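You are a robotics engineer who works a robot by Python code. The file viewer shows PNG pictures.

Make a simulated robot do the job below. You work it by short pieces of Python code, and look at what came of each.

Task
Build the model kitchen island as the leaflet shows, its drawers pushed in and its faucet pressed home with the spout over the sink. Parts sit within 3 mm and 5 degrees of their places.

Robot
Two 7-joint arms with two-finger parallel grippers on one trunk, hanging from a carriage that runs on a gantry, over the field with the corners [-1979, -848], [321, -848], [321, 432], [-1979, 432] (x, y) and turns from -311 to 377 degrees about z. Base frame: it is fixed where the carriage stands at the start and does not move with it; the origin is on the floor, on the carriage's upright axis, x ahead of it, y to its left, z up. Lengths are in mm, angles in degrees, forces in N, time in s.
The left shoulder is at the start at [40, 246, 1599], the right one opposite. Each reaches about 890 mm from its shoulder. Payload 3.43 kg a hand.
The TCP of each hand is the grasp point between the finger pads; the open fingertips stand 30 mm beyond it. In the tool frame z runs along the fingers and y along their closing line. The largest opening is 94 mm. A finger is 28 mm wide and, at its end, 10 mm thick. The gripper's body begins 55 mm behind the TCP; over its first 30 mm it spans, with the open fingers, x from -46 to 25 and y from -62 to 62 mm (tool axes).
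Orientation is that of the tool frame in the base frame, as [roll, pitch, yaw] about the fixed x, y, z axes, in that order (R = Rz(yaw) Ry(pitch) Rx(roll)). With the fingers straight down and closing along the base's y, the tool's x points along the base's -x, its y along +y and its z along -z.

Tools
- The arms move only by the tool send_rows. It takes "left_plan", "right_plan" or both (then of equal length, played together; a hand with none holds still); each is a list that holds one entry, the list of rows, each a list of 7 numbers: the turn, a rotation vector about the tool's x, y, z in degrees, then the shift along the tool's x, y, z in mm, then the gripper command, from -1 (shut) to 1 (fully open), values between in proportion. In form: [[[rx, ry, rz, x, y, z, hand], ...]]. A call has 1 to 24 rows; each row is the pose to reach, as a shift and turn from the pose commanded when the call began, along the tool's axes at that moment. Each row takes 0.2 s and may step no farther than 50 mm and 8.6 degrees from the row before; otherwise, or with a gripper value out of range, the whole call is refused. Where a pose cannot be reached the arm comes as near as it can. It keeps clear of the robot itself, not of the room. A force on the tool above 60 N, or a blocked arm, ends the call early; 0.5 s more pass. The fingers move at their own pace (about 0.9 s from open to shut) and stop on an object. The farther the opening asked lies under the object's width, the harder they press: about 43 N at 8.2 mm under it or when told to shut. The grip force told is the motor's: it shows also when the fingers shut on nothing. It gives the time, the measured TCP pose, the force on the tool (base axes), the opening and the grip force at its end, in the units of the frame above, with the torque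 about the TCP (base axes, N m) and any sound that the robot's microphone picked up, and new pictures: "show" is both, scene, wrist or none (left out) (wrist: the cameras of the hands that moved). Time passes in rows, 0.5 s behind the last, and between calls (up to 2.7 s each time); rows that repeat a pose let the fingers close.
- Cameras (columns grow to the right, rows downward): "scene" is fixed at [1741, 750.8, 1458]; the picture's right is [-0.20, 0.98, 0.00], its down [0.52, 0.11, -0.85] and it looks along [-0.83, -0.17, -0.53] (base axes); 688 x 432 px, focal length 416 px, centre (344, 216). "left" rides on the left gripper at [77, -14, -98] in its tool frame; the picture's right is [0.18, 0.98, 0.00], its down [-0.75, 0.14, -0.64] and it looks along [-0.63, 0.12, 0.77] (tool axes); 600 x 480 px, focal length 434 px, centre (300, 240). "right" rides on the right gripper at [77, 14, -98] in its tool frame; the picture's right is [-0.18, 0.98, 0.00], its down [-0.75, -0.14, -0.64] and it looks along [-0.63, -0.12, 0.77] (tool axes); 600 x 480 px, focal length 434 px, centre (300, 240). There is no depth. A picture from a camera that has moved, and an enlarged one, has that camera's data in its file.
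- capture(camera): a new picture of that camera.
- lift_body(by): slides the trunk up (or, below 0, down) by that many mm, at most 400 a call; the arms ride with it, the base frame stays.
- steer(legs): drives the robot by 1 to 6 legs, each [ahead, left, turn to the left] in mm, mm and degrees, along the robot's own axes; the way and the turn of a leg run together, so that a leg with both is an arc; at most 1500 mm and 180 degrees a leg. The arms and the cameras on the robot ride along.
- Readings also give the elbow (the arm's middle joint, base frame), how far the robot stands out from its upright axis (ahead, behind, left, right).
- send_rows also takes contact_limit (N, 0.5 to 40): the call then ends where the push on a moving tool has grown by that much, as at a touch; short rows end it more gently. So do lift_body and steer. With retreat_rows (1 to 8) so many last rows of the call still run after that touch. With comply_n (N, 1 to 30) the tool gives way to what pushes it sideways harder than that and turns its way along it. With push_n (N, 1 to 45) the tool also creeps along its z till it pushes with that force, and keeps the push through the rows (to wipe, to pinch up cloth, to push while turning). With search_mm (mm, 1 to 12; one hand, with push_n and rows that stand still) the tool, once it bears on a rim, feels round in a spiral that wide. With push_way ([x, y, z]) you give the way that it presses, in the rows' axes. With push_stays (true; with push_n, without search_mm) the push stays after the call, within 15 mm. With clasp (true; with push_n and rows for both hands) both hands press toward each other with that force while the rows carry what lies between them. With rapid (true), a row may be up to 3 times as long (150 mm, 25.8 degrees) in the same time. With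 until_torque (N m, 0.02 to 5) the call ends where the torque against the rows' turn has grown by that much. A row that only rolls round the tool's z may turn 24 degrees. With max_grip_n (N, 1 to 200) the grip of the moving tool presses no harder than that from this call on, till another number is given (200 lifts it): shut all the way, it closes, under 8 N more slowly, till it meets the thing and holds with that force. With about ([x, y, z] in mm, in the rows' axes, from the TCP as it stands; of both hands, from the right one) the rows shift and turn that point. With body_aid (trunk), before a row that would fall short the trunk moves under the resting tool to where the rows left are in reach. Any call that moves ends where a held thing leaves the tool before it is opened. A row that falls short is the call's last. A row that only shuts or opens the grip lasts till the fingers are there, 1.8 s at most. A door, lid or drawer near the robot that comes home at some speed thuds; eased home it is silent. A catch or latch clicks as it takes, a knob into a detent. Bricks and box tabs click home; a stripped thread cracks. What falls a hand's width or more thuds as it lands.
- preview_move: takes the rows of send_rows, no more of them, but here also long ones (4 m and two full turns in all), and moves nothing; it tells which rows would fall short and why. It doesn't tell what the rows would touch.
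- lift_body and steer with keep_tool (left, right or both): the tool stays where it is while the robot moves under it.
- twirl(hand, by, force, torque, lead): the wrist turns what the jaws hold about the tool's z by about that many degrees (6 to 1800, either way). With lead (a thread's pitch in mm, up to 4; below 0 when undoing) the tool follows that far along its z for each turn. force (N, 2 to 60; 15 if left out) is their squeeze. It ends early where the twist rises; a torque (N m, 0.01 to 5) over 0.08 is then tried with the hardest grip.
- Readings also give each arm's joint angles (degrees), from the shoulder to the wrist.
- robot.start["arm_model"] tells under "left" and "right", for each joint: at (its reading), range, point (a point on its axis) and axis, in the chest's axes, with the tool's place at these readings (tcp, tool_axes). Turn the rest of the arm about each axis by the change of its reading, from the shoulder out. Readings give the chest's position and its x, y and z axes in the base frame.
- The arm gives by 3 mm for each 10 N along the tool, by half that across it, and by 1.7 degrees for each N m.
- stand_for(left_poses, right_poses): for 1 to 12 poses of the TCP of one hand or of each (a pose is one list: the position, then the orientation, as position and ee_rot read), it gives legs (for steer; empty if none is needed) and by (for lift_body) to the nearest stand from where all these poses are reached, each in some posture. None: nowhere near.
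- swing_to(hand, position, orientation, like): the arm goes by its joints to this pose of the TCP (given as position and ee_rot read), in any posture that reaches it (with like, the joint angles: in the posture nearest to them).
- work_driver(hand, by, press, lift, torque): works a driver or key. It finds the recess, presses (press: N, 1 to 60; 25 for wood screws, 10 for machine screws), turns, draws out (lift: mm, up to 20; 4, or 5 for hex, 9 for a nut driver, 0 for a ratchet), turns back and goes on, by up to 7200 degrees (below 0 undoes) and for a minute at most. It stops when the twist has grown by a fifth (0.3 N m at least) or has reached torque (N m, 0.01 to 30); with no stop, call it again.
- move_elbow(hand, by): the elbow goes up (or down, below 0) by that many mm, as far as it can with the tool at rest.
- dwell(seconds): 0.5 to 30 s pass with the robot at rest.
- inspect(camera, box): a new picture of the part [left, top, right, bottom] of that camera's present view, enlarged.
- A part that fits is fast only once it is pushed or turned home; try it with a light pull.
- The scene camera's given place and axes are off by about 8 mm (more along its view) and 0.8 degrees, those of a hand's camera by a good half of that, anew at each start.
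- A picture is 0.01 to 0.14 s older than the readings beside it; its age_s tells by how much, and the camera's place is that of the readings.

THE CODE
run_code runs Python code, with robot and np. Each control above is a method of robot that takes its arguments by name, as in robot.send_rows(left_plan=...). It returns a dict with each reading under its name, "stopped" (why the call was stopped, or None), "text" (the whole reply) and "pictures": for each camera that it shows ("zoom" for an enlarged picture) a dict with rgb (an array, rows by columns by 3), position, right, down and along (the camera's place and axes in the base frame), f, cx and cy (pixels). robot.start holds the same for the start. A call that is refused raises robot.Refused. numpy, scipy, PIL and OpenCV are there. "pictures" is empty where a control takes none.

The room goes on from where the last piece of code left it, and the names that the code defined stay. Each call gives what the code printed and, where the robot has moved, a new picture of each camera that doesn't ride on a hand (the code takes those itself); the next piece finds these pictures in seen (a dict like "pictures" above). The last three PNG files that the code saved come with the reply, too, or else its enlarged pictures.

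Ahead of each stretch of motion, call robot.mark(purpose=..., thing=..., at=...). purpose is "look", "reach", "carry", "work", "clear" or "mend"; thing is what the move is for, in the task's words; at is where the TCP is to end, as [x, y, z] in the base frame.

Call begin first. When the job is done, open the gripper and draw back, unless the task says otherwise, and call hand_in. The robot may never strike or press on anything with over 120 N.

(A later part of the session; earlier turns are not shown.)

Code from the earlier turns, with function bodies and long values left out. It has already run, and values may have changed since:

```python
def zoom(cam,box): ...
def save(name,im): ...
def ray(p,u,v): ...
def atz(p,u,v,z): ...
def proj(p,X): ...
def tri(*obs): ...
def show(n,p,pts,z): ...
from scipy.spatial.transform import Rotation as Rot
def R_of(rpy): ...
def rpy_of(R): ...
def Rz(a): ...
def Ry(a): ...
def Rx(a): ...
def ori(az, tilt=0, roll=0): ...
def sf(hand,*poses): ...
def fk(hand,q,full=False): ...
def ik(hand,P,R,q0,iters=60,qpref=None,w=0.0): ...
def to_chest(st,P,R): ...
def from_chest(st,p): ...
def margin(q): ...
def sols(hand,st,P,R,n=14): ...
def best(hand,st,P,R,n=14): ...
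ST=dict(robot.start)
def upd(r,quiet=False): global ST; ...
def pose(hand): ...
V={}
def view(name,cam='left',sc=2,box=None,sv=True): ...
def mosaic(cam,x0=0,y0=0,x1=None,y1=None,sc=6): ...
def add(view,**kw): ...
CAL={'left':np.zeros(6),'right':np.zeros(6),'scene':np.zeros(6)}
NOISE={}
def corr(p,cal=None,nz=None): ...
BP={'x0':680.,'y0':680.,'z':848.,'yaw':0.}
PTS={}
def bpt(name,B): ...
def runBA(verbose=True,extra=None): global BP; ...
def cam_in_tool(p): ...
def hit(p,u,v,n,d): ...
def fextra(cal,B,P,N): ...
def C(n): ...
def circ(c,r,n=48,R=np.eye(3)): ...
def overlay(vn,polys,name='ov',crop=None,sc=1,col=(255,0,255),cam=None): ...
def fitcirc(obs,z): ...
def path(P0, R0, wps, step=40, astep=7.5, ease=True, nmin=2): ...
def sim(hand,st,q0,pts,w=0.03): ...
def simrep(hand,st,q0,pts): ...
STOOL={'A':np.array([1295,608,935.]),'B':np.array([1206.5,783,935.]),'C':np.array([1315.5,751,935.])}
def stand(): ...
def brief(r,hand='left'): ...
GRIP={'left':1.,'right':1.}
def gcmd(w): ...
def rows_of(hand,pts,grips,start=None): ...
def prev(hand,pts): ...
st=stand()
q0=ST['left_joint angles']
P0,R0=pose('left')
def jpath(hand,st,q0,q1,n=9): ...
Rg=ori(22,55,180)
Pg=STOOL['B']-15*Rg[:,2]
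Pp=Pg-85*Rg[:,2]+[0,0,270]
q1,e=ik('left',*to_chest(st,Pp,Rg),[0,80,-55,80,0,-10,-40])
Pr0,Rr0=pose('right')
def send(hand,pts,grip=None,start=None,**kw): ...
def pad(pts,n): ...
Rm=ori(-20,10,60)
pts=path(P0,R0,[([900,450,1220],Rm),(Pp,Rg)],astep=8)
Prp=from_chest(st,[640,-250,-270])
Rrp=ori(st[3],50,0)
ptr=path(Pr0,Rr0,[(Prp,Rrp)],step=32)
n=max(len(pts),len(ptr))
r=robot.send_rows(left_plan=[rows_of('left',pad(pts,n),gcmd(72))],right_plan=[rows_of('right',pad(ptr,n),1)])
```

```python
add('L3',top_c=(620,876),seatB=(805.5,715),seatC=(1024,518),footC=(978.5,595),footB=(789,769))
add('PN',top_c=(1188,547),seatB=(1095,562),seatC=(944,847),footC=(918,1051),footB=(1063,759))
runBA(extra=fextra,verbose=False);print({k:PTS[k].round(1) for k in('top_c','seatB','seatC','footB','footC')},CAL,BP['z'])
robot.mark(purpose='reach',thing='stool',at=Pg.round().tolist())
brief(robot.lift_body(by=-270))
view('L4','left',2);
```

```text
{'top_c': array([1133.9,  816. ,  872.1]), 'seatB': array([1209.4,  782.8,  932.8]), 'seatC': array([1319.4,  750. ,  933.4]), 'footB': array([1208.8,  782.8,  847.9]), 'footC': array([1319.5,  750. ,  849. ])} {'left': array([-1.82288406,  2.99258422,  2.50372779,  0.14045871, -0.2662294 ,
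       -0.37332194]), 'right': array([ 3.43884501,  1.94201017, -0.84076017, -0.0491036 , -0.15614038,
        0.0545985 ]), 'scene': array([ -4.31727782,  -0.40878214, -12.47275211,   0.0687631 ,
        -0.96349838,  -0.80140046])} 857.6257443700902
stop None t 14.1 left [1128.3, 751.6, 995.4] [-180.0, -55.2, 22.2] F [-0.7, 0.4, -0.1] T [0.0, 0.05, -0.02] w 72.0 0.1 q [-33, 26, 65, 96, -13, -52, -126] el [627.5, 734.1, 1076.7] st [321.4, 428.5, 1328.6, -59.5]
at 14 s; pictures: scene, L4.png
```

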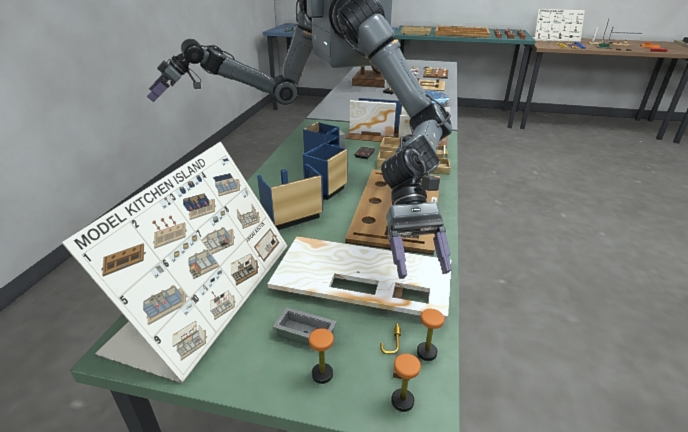

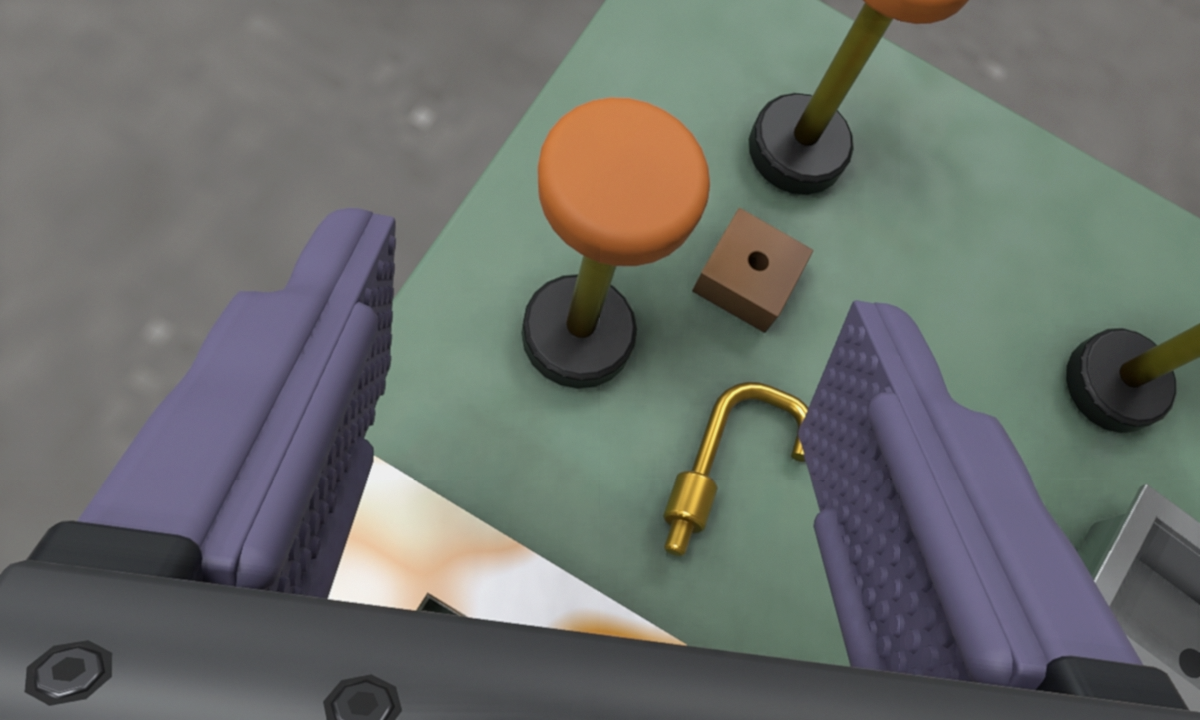

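```python
add('L4',seatB=(624,181),footB=(579,330.5),footC=(801,143),footA=(1121,379),blk=(758,260),blk_a=(741,209),blk_b=(813,251),snk_c=(1147,485))
add('L3',blk=(934,707),blk_a=(921,663),blk_b=(980,697),snk_c=(1232,892));add('PN',footA=(434,890))
runBA(extra=fextra);print({k:PTS[k].round(1) for k in('seatB','seatC','footA','footB','footC','blk')})
def pose_best(hand):
    # blend the reading with the camera-derived tool pose
    P,R=pose(hand);c=robot.capture(camera=hand)['pictures'][hand]
    M=np.array([c['right'],c['down'],c['along']]).T;U,_,Vt=np.linalg.svd(M);M=U@Vt
    R2=M@MNT[hand][1].T;P2=np.array(c['position'])-R2@MNT[hand][0]
    return (P+P2)/2,Rot.from_matrix([R,R2]).mean().as_matrix()
MNT={}
for h in('left','right'):
    ts=[];Rs=[]
    for p in V.values():
        if p.get('cam')==h and p['name']!='tmp':
            t,R=p['tool'];M=np.array([p['right'],p['down'],p['along']]).T;ts.append(R.T@(p['position']-t));Rs.append(R.T@M)
    print(np.round(ts,1));MNT[h]=(np.array([77,-14 if h=='left' else 14,-98.]),Rot.from_matrix(Rs).mean().as_matrix())
```

```text
L1 19 rms 0.5 [] [ 0.02 -0.11  0.15  0.01  0.02 -0.03]
PM 46 rms 0.8 [] [0.]
R1 12 rms 0.7 [] [-0.67  0.21 -0.26 -0.01 -0.03 -0.  ]
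L2 5 rms 0.6 [] [ 0.36 -0.22 -0.12  0.03 -0.    0.03]
PN 7 rms 0.2 [] [0.]
LA 8 rms 0.2 [] [ 0.1  -0.05  0.06  0.    0.   -0.  ]
L3 9 rms 0.4 [] [-0.05  0.39  0.01 -0.06 -0.    0.01]
L4 8 rms 0.3 [] [-0.05 -0.4   0.02  0.03 -0.01 -0.02]
left [-1.76  2.75  2.64  0.05 -0.3  -0.35] +- [0.36 0.56 1.29 0.12 0.08 0.11]
right [ 3.52  1.84 -0.72 -0.09 -0.2   0.08] +- [0.49 0.62 1.29 0.16 0.14 0.13]
scene [ -5.62   0.35 -13.96   0.08  -0.92  -0.77] +- [1.73 2.07 2.73 0.09 0.08 0.08]
{'f_a': 14.0, 'f_w': 48.0, 'f_z': 29.9, 'x_B0': 482.2, 'x_B1': 901.4, 'x_EL0': 868.7, 'x_EL1': 880.6, 'x_ER0': 502.3, 'x_ER1': 513.9, 'x_L0': 785.3, 'x_L1': 859.3, 'x_M0': 634.5, 'x_M1': 768.7, 'x_R0': 524.4, 'x_R1': 618.0, 'x_S0': 521.0, 'x_S1': 862.3, 'x_T0': 631.8, 'x_T1': 751.8, 'y_bb': 557.2, 'y_bf': 781.0, 'y_eb': 571.5, 'y_ef': 755.3, 'y_pb': 669.2, 'y_pf': 739.5, 'y_sb': 651.3, 'y_sf': 659.4, 'y_tb': 762.3, 'y_tf': 776.2, 'yaw': 0.1, 'z': 857.2} sd z 1.71
{'seatB': array([1208.7,  782.6,  930.4]), 'seatC': array([1319.1,  749.5,  931. ]), 'footA': array([1298.7,  605.8,  845.9]), 'footB': array([1208.2,  782.5,  845.3]), 'footC': array([1318.9,  749.4,  845.7]), 'blk': array([1260.9,  742.4,  853.2])}
[[ 77.1 -12.7 -99. ]
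 [ 75.9 -14.9 -99.2]
 [ 76.7 -14.8 -99.6]
 [ 77.8 -13.8 -97. ]
 [ 75.7 -15.6 -98.7]]
[[ 76.8  15.1 -97.4]
 [ 76.1  15.4 -97. ]]
at 14 s; pictures: none, as the robot has not moved
```

```python
def go(hand,wps,grip=None,close=None,step=40,astep=7.5,start=None,check=True,**kw):
    s=start or pose_best(hand)
    pts=path(*s,wps,step=step,astep=astep)
    g=[GRIP[hand] if grip is None else grip]*len(pts) if (grip is None or np.isscalar(grip)) else list(np.interp(np.linspace(0,1,len(pts)),np.linspace(0,1,len(grip)),grip))
    if check:
        o=sim(hand,stand(),ST[hand+'_joint angles'],pts)
        if max(t[0] for t in o)>2: raise Exception('sim err %.1f'%max(t[0] for t in o))
        if len(pts)<=24:
            t=robot.preview_move(**{hand+'_plan':[rows_of(hand,pts,g,s)]})['text']
            if 'every row' not in t: raise Exception(t)
    if close is not None: pts=pts+[pts[-1]];g=g+[close]
    CMD[hand]=pts[-1]
    return send(hand,pts,g,start=s,**kw)
CMD={}
STOOL={'B':np.array([1208.5,782.6,930.5]),'A':np.array([1298.9,605.8,930.5]),'C':np.array([1319,749.5,930.5])}
Pg=STOOL['B']-15*Rg[:,2]
robot.mark(purpose='reach',thing='stool',at=Pg.round().tolist())
go('left',[(Pg,Rg)],close=-1,step=28,max_grip_n=25)
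view('L5','left',2);view('S2','scene',6,[370,260,484,380]);
```

```text
stop None t 18.3 left [1198.8, 776.6, 938.3] [-179.6, -54.8, 21.7] F [0.0, 0.5, 0.0] T [0.01, 0.01, -0.01] w 39.5 25.2 q [-26, 37, 58, 70, -8, -39, -128] el [696.2, 716.7, 1090.9] st [321.5, 428.4, 1328.2, -59.5]
  >> ["left joints allow a turn about the tool's z of: [100.0, -360.0]"]
at 18 s; pictures: scene, L5.png, S2.png
```

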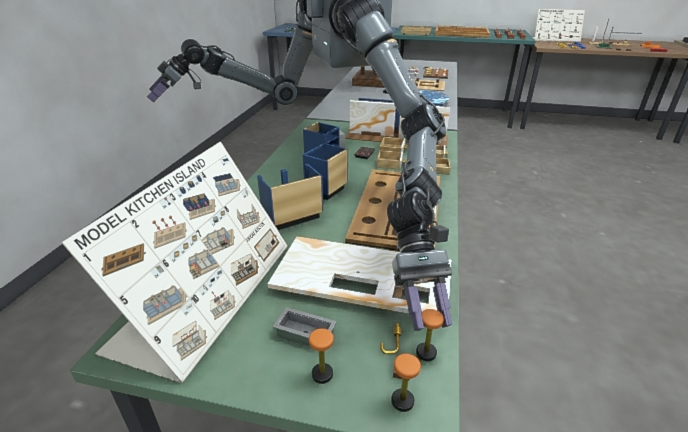

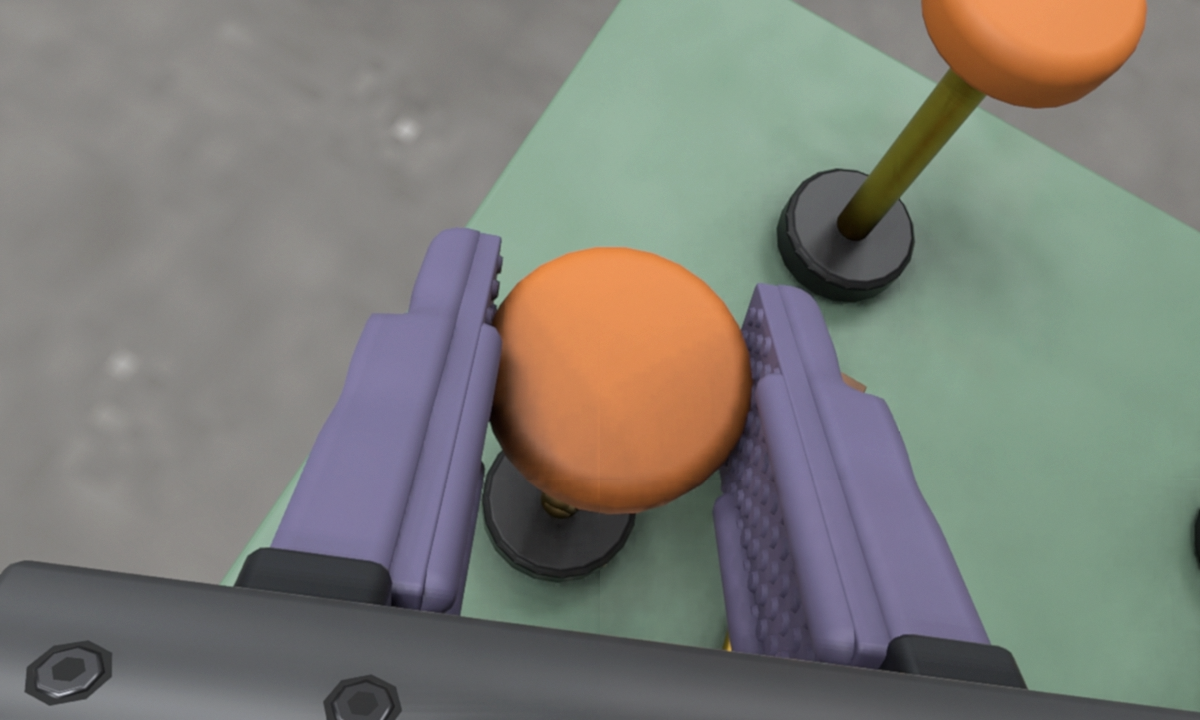

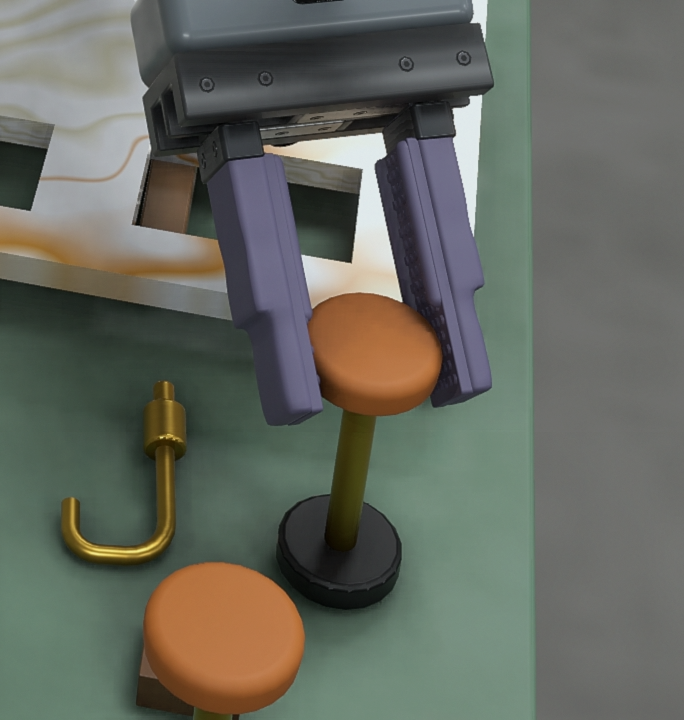

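```python
def drive(dx,dy,turn=0,**kw):
    h=stand()[3];d=Rz(h).T@np.array([dx,dy,0.])
    legs=[[float(d[0]),float(d[1]),0.]] if np.hypot(dx,dy)>0 else []
    if turn: legs.append([0.,0.,float(turn)])
    return brief(robot.steer(legs=legs,**kw))
def bw(kx,ky,dz=0): return bpt('b_%s_%s'%(kx,ky),BP)+[0,0,dz]
zb=BP['z'];HOLE=[]
for l in ([(699,840),(742,818),(784,840),(742,863)],[(741,724),(781,705),(820,724),(781,744)],[(777,624),(814,607),(851,624),(814,641)]):
    HOLE.append(np.r_[fitcirc([('PM',)+t for t in l],zb)[0],zb])
print(HOLE)
d=HOLE[0]-STOOL['B'];d[2]=0;u=d/np.linalg.norm(d)
robot.mark(purpose='carry',thing='stool',at=(Pg+d+[0,0,6]).round().tolist())
P,R=pose_best('left')
go('left',[(P+[0,0,35]+u*10,R),(P+[0,0,55]+u*90,R)],step=35)
rest=d-u*90
drive(rest[0],rest[1])
view('L6','left',3);view('S3','scene',6,[320,150,434,260]);
```

```text
[array([801.6       , 599.5       , 857.19994839]), array([692.        , 599.5       , 857.19994839]), array([581.9       , 599.3       , 857.19994839])]
stop None t 19.8 left [1115.4, 739.9, 994.0] [-179.6, -54.8, 21.7] F [-0.4, 1.1, -0.2] T [-0.01, -0.03, 0.01] w 39.5 24.7 q [-34, 24, 64, 99, -13, -54, -125] el [614.9, 736.3, 1072.2] st [321.4, 428.4, 1328.3, -59.5]
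  >> ["left joints allow a turn about the tool's z of: [90.0, -360.0]"]
stop None t 22.2 left [792.1, 589.4, 995.9] [-179.9, -55.0, 21.4] F [0.4, 0.3, 0.1] T [0.0, 0.01, -0.01] w 39.5 24.4 q [-34, 24, 64, 99, -13, -54, -125] el [293.5, 588.5, 1072.5] st [-4.9, 283.0, 1329.1, -59.8]
at 22 s; pictures: scene, L6.png, S3.png
```

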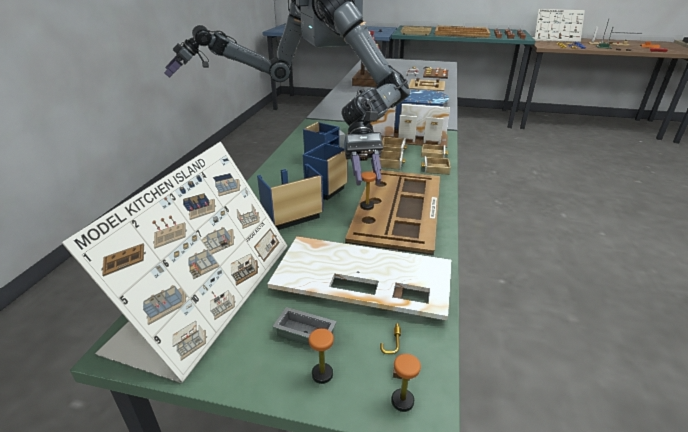

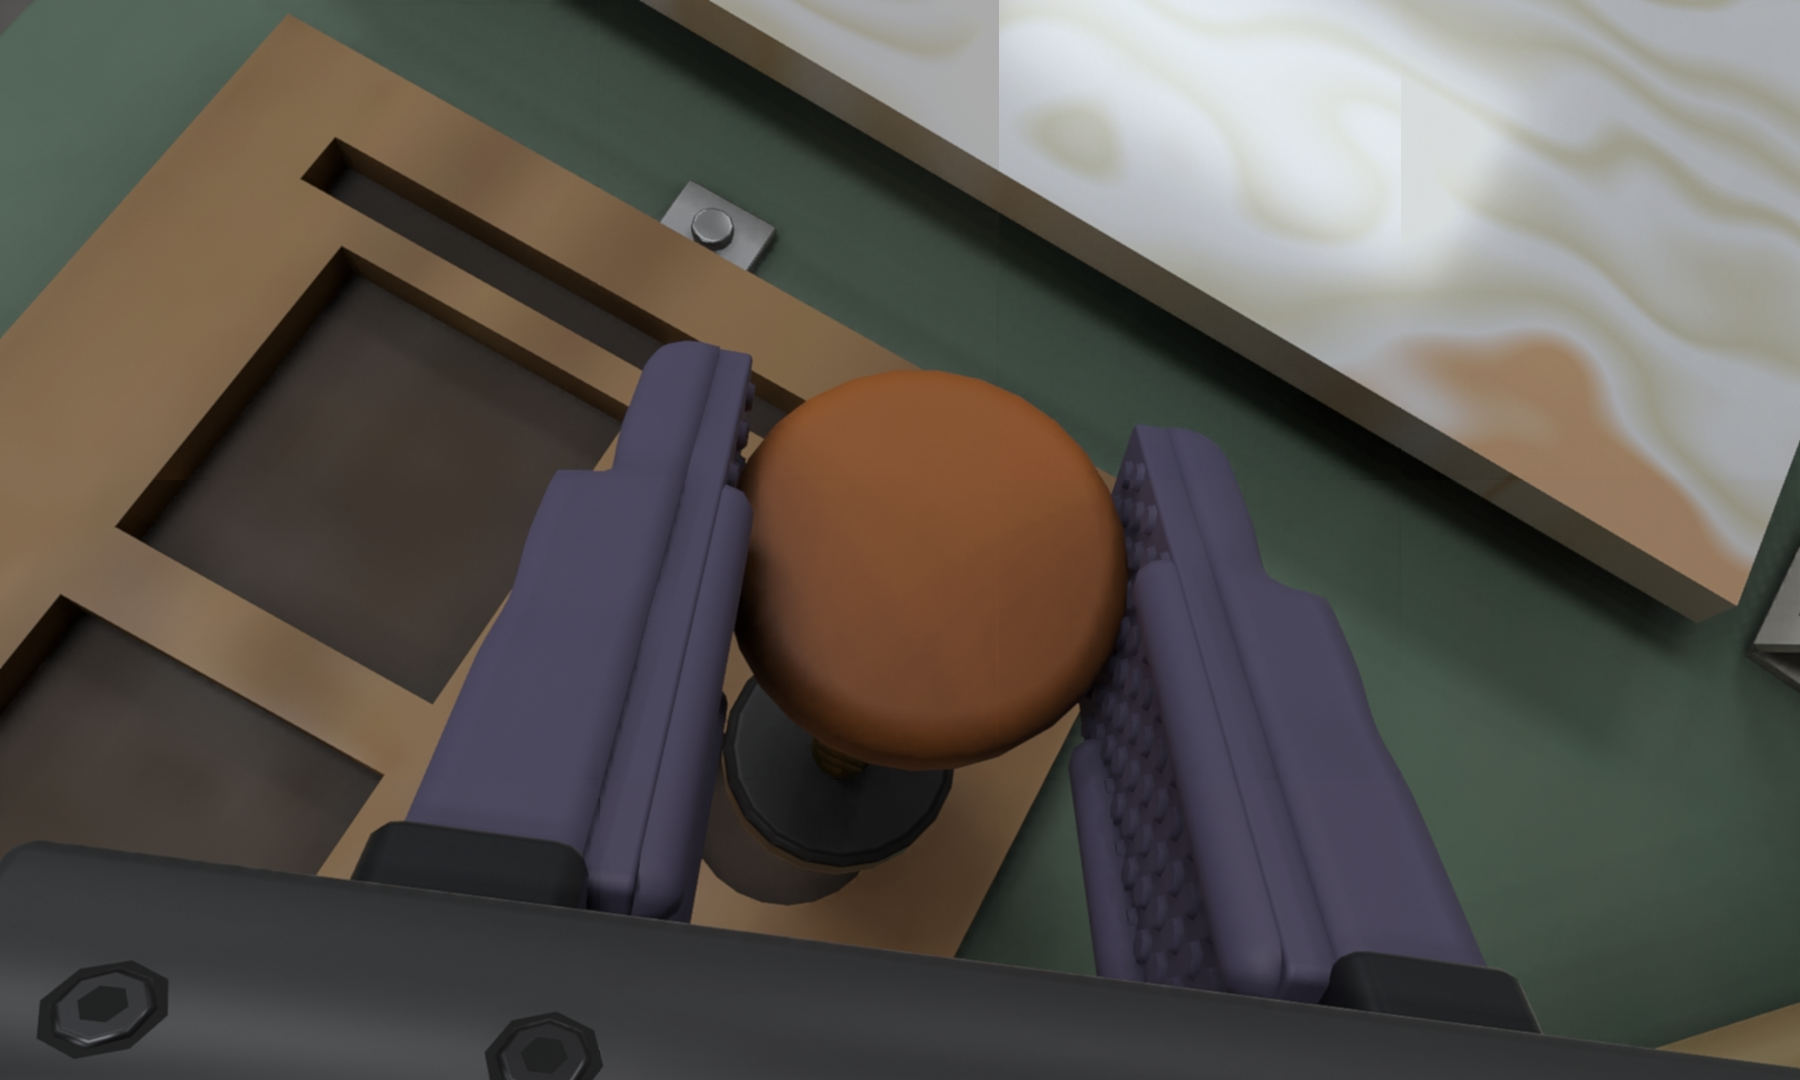

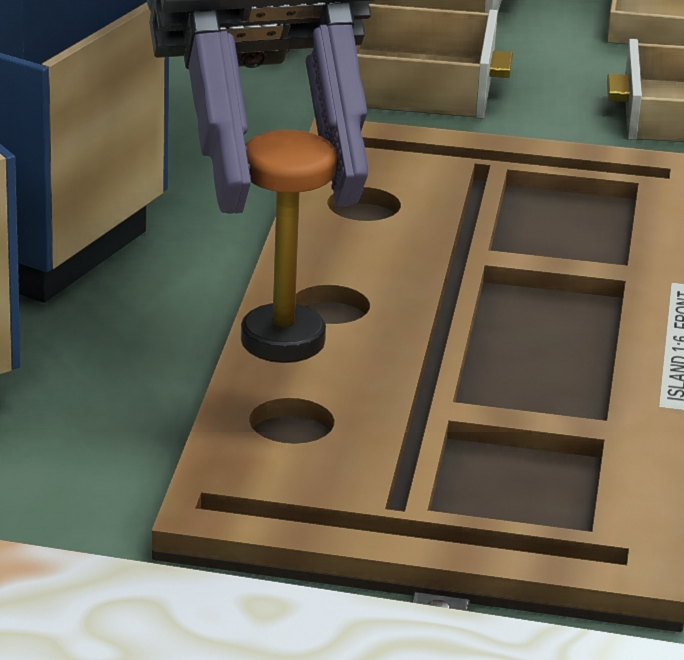

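```python
add('L6',b_B1_bf=(289,14),b_EL1_ef=(335,137),b_EL0_ef=(301,179),b_L1_pf=(342,246),b_L0_pf=(115,526),b_L0_pb=(433,704),b_M1_pf=(61,594),b_M1_pb=(384,774),top_a=(1738,604))
runBA(extra=fextra)
c=C('L6');s=C('S3')
ft=tri((c,838,764),(s,283,333));se=tri((c,931,569),(s,291,160));print(ft,se)
zb=BP['z'];HOLE=[]
for l in ([(699,840),(742,818),(784,840),(742,863)],[(741,724),(781,705),(820,724),(781,744)],[(777,624),(814,607),(851,624),(814,641)]):
    HOLE.append(np.r_[fitcirc([('PM',)+t for t in l],zb)[0],zb])
print(HOLE)
f=ft[0]
a=overlay('L6',[circ(f+[0,0,4],18.6),circ(f+[0,0,-6],18.6),circ(HOLE[0],19.4)],None,[650,620,1010,940],2)
b=overlay('S3',[circ(f+[0,0,4],18.6),circ(f+[0,0,-6],18.6),circ(HOLE[0],19.4)],None,[200,290,380,450],4)
save('ov.png',np.hstack([a,b]))
```

```text
L1 19 rms 0.6 [] [ 0.21 -0.24  0.12  0.01  0.03 -0.01]
PM 46 rms 0.8 [] [0.]
R1 12 rms 0.5 [] [-0.59 -0.05 -0.22  0.   -0.03 -0.  ]
L6 9 rms 0.5 [] [ 0.4  -0.4  -0.27  0.04  0.04 -0.02]
L2 5 rms 0.7 [] [ 0.24 -0.33  0.09  0.03 -0.03  0.02]
PN 7 rms 0.3 [] [0.]
LA 8 rms 0.2 [] [ 0.05 -0.05  0.08  0.   -0.   -0.  ]
L3 9 rms 0.4 [] [-0.11  0.61  0.02 -0.09 -0.01  0.01]
L4 8 rms 0.3 [] [-0.05 -0.61 -0.11  0.04 -0.   -0.02]
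left [-1.61  2.78  2.82  0.2  -0.31 -0.44] +- [0.33 0.54 1.28 0.09 0.07 0.09]
right [ 3.55  1.85 -0.35  0.04 -0.2   0.05] +- [0.47 0.62 1.27 0.14 0.13 0.12]
scene [ -4.21   0.37 -12.27   0.07  -0.97  -0.8 ] +- [1.59 2.   2.49 0.08 0.08 0.08]
{'f_a': 14.0, 'f_w': 48.0, 'f_z': 30.3, 'x_B0': 481.4, 'x_B1': 900.1, 'x_EL0': 867.2, 'x_EL1': 879.5, 'x_ER0': 501.5, 'x_ER1': 513.0, 'x_L0': 784.1, 'x_L1': 858.3, 'x_M0': 633.7, 'x_M1': 767.8, 'x_R0': 523.6, 'x_R1': 617.1, 'x_S0': 520.1, 'x_S1': 861.2, 'x_T0': 630.9, 'x_T1': 750.8, 'y_bb': 557.2, 'y_bf': 780.9, 'y_eb': 571.6, 'y_ef': 755.3, 'y_pb': 669.2, 'y_pf': 739.5, 'y_sb': 651.3, 'y_sf': 659.4, 'y_tb': 762.3, 'y_tf': 776.2, 'yaw': 0.1, 'z': 856.4} sd z 1.55
(array([802. , 594.5, 902.4]), array([0., 0.])) (array([803.3, 594.8, 988.8]), array([0.5, 0.5]))
[array([800.7       , 599.7       , 856.36412249]), array([691.1       , 599.5       , 856.36412249]), array([581.1       , 599.2       , 856.36412249])]
at 22 s; pictures: ov.png
```

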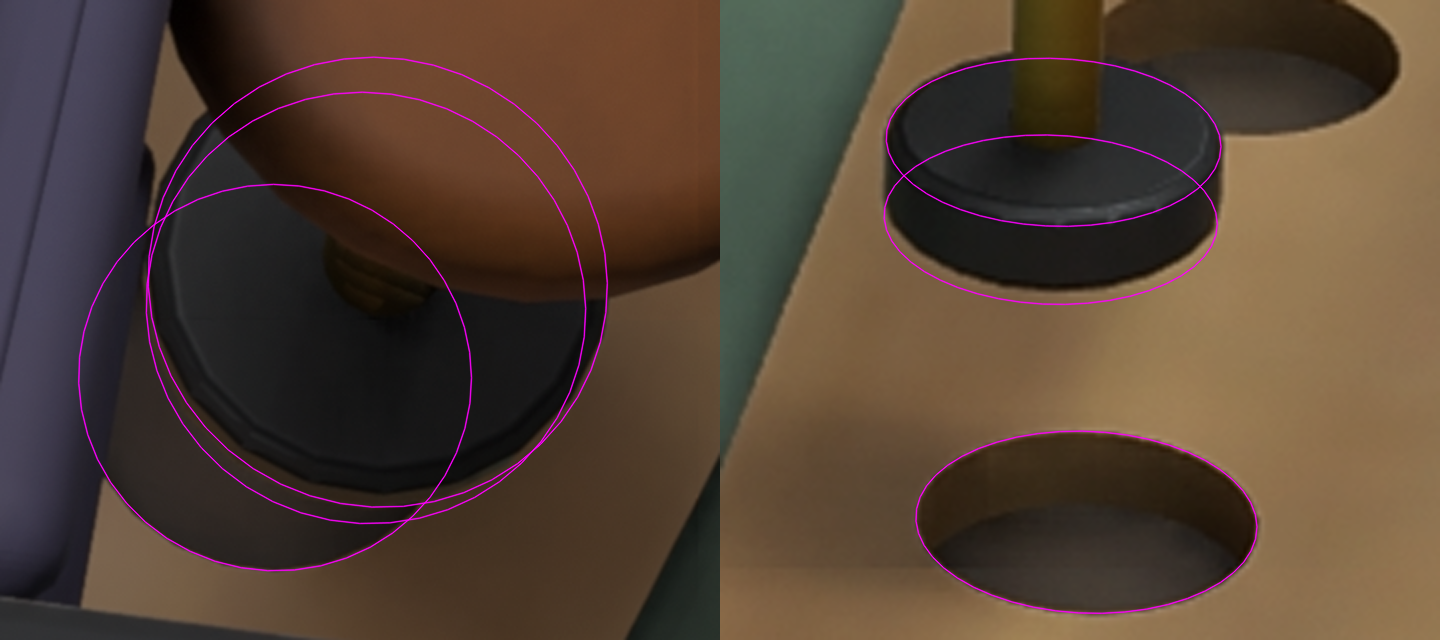

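```python
def rel(hand,ds,rot=None,about=None,**kw):
    P,R=pose_best(hand);ds=np.atleast_2d(np.array(ds,float));w=[]
    for i,d in enumerate(ds):
        if rot is None: w.append((P+d,R))
        else:
            Q=Rot.from_rotvec(rot,degrees=True).as_matrix();a=P if about is None else np.array(about)
            w.append((a+Q@(P-a)+d,Q@R))
    return go(hand,w,start=(P,R),**kw)
ft=tri((c,837,757),(s,283,333));print(ft);f=ft[0]
d=HOLE[0]+[0,0,5.5+3.5]-f;print(d)
rel('left',[d],step=20)
view('L7','left',6,[200,190,350,320],sv=False);view('S4','scene',6,[340,170,400,240],sv=False)
def hcat(ims,name='ov'):
    h=max(i.shape[0] for i in ims);save(name+'.png',np.hstack([np.pad(i,((0,h-i.shape[0]),(0,0),(0,0))) for i in ims]))
f=f+d
pl=[circ(f+[0,0,4],18.6),circ(f+[0,0,-4],18.6),circ(HOLE[0],19.4)]
hcat([overlay('L7',pl,None),overlay('S4',pl,None,sc=2)])
```

```text
(array([802.9, 594.9, 903. ]), array([0.3, 0.3]))
[ -2.2          4.8        -37.63587751]
stop None t 23.7 left [789.6, 595.7, 956.7] [-179.7, -54.8, 21.4] F [0.5, -0.2, -0.2] T [-0.01, 0.01, 0.01] w 39.5 24.4 q [-35, 24, 60, 95, -7, -49, -125] el [287.6, 593.3, 1074.3] st [-6.7, 281.9, 1329.0, -59.8]
  >> ["left joints allow a turn about the tool's z of: [90.0, -360.0]"]
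at 24 s; pictures: scene, ov.png
```

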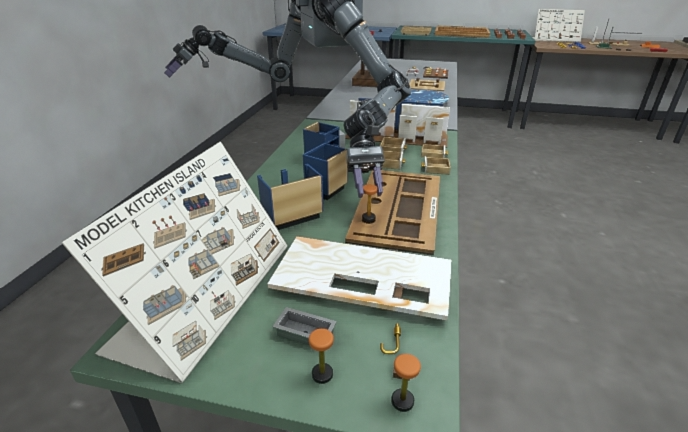

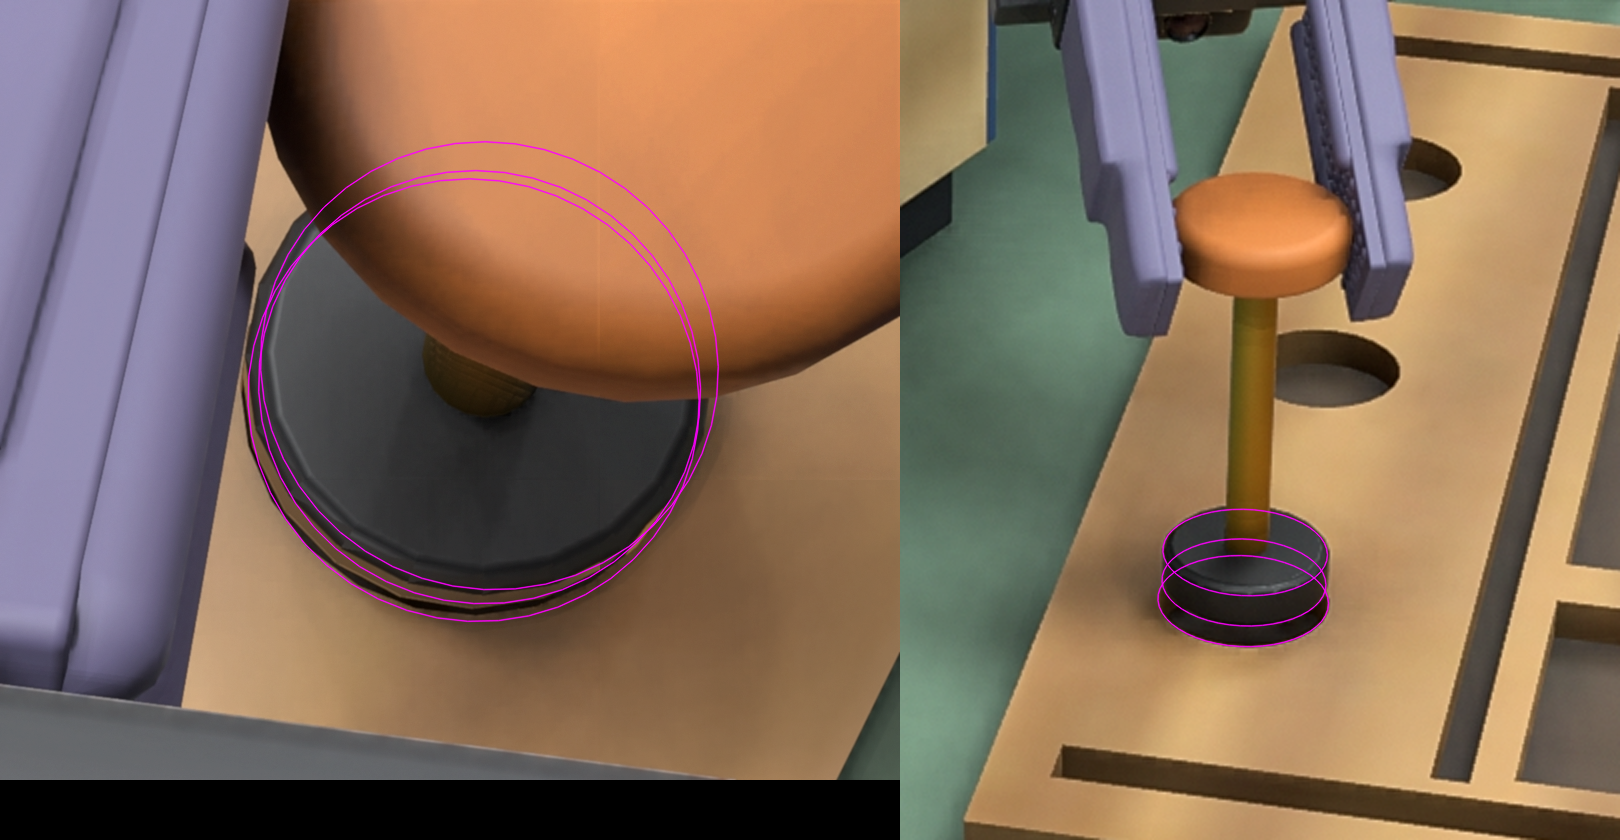

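```python
rel('left',[[0,0,-15.5]],step=5,contact_limit=4)
view('S4','scene',6,[340,170,400,240],sv=False);view('L7','left',3,[150,100,450,340],sv=False)
hcat([V['L7']['rgb'],overlay('S4',[circ(HOLE[0],19.4)],None,sc=2)])
```

```text
stop None t 24.9 left [788.9, 595.2, 942.5] [-179.7, -54.8, 21.4] F [-1.1, 0.9, 2.7] T [-0.06, 0.05, -0.01] w 39.5 25.6 q [-35, 24, 58, 93, -5, -47, -126] el [286.9, 592.7, 1078.1] st [-6.7, 282.0, 1329.1, -59.8]
  >> ["left joints allow a turn about the tool's z of: [90.0, -360.0]"]
at 25 s; pictures: scene, ov.png
```

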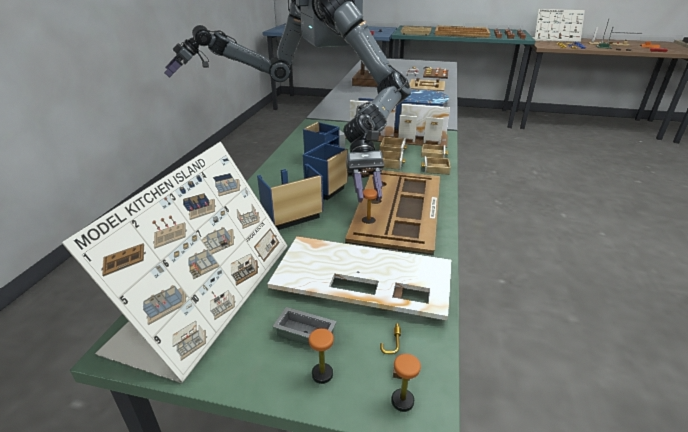

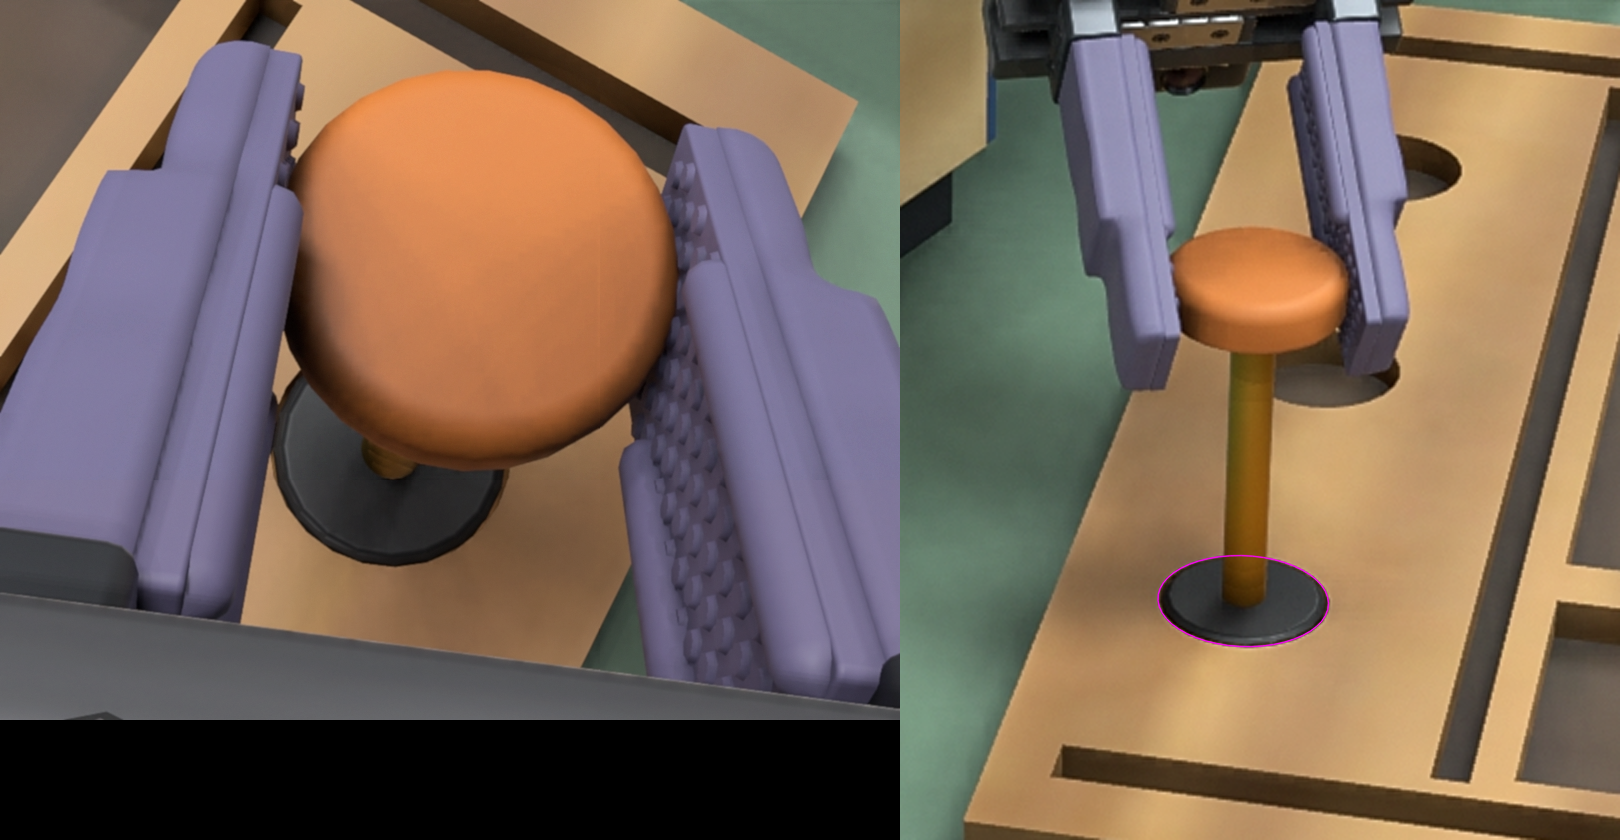

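```python
def release(hand,w,ds,n_open=3,**kw):
    P,R=pose_best(hand);g=gcmd(w)
    wps=[(P+np.array(d[0],float),d[1]) if isinstance(d,tuple) else (P+np.array(d,float),R) for d in ds]
    pts=[(P,R)]+path(P,R,wps,**kw)
    o=sim(hand,stand(),ST[hand+'_joint angles'],pts);assert max(t[0] for t in o)<2
    CMD[hand]=pts[-1]
    return send(hand,pts,[g]*len(pts),start=(P,R))
P,R=pose_best('left')
robot.mark(purpose='clear',thing='stool',at=(P+[0,0,65]).round().tolist())
release('left',66,[[0,0,65]])
Rg=ori(8,55,180);Pg=STOOL['A']-15*Rg[:,2]
robot.mark(purpose='reach',thing='stool',at=Pg.round().tolist())
st=stand();drive(320.5-st[0],428-st[1])
go('left',[(Pg-60*Rg[:,2]+[0,0,10],Rg)])
view('L8','left',2);
```

```text
stop None t 26.8 left [787.4, 595.5, 1008.1] [-179.7, -54.8, 21.4] F [-0.2, -0.2, 0.3] T [0.05, 0.01, 0.02] w 66.4 0.0 q [-34, 24, 67, 100, -17, -54, -124] el [286.6, 588.3, 1075.8] st [-6.7, 281.9, 1328.6, -59.8]
  >> ["left joints allow a turn about the tool's z of: [90.0, -360.0]"]
stop None t 29.6 left [1113.5, 744.4, 1008.5] [-179.7, -54.8, 21.6] F [-0.1, 0.2, 0.1] T [-0.03, 0.0, -0.03] w 66.4 0.1 q [-34, 24, 67, 100, -16, -54, -124] el [616.5, 734.7, 1071.7] st [321.7, 428.8, 1327.7, -59.5]
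stop None t 32.1 left [1237.6, 596.9, 983.3] [180.0, -55.2, 8.2] F [-0.8, 0.2, 0.4] T [-0.04, 0.01, -0.02] w 66.4 0.1 q [-17, 42, 44, 78, -12, -46, -126] el [736.9, 683.0, 1095.8] st [322.1, 428.6, 1327.7, -59.5]
  >> ["left joints allow a turn about the tool's z of: [110.0, -360.0]"]
at 32 s; pictures: scene, L8.png
```

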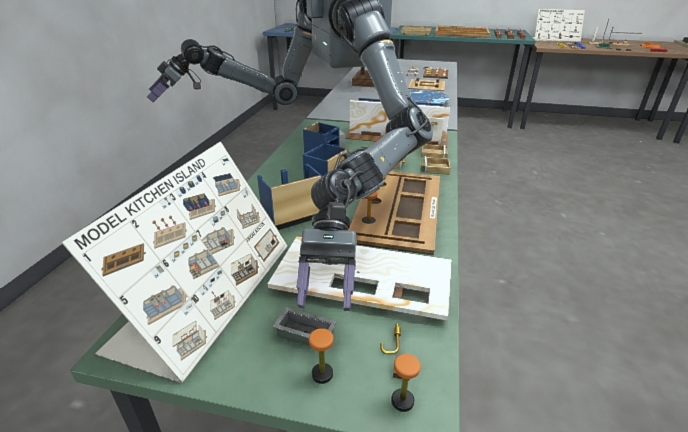

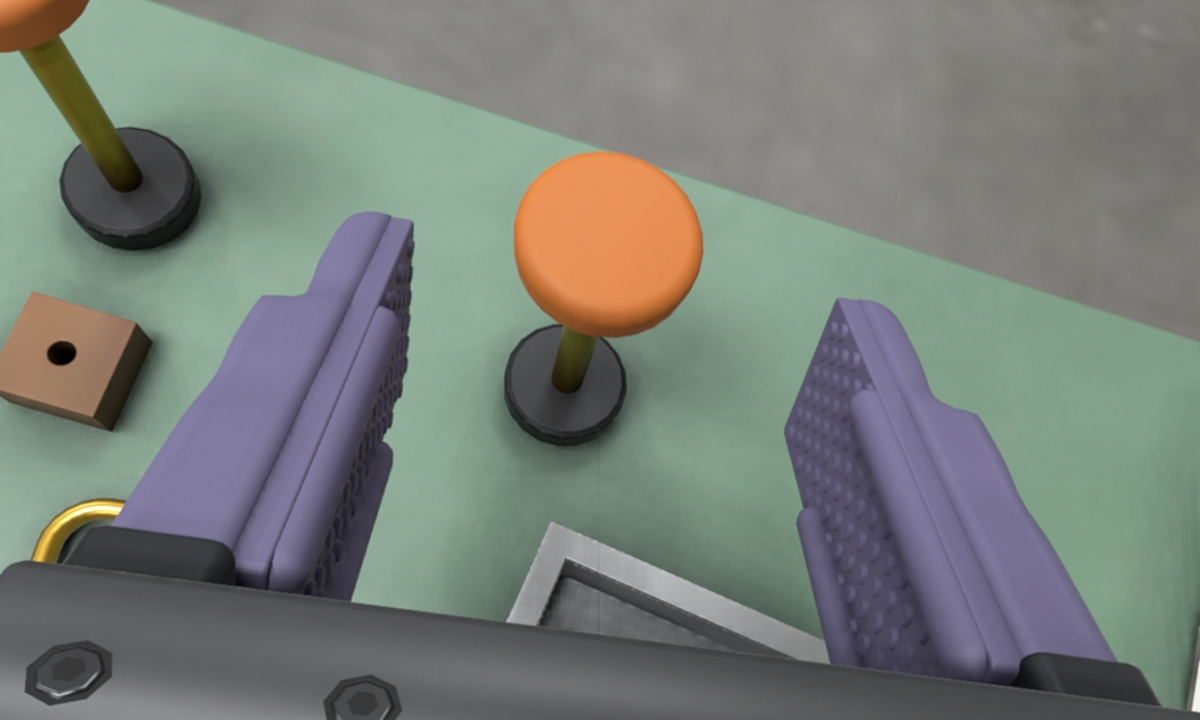

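```python
add('L8',seatA=(608.5,244.5),footA=(565.5,384.5),footC=(130,188),blk=(61.5,353),blk_a=(33,292),blk_b=(137,322),snk_c=(553,521));add('PN',seatA=(427.5,689))
runBA(extra=fextra,verbose=False);print({k:PTS[k].round(1) for k in('seatA','seatC','footA','footC','snk_c')},NOISE['L8'].round(2))
sA=PTS['seatA'].copy();Pg=sA-15*Rg[:,2]
robot.mark(purpose='reach',thing='stool',at=Pg.round().tolist())
go('left',[(Pg,Rg)],close=-1,step=28)
assert 37<ST['left_gripper_width']<42
d=HOLE[1]-sA;d[2]=0;u=d/np.linalg.norm(d)
robot.mark(purpose='carry',thing='stool',at=(Pg+d+[0,0,6]).round().tolist())
rel('left',[np.array([0,0,50])+u*8,np.array([0,0,120])+u*150])
rest=d-u*150
drive(rest[0],rest[1])
view('L9','left',3);view('S3','scene',6,[330,110,420,230]);
```

```text
{'seatA': array([1299. ,  606.5,  931. ]), 'seatC': array([1319.4,  749.9,  931.6]), 'footA': array([1299.1,  606.4,  846.4]), 'footC': array([1319.1,  749.9,  846.3]), 'snk_c': array([1250.9,  599.1,  869.2])} [-0.26 -0.07 -0.01  0.01 -0.01  0.  ]
stop None t 34.8 left [1287.6, 605.8, 939.0] [179.8, -55.1, 7.7] F [-0.9, 0.4, 0.5] T [0.02, -0.03, 0.06] w 39.5 22.8 q [-6, 48, 34, 56, -9, -34, -127] el [784.8, 650.2, 1113.3] st [322.1, 428.7, 1327.7, -59.5]
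  >> ["left joints allow a turn about the tool's z of: [110.0, -360.0]"]
stop None t 36.7 left [1138.1, 602.4, 1059.4] [179.9, -55.1, 7.7] F [-0.8, -0.5, -1.0] T [0.02, 0.0, -0.03] w 39.3 22.4 q [-24, 29, 61, 107, -28, -61, -122] el [670.2, 701.9, 1062.6] st [322.2, 428.7, 1328.0, -59.5]
  >> ["left joints allow a turn about the tool's z of: [100.0, -360.0]"]
stop None t 39.6 left [676.1, 592.7, 1061.2] [179.9, -55.1, 7.6] F [0.8, 0.2, -0.6] T [-0.02, 0.03, 0.04] w 39.3 22.7 q [-24, 29, 61, 107, -28, -61, -122] el [205.5, 690.8, 1062.9] st [-140.5, 423.2, 1327.8, -59.8]
at 40 s; pictures: scene, L9.png, S3.png
```

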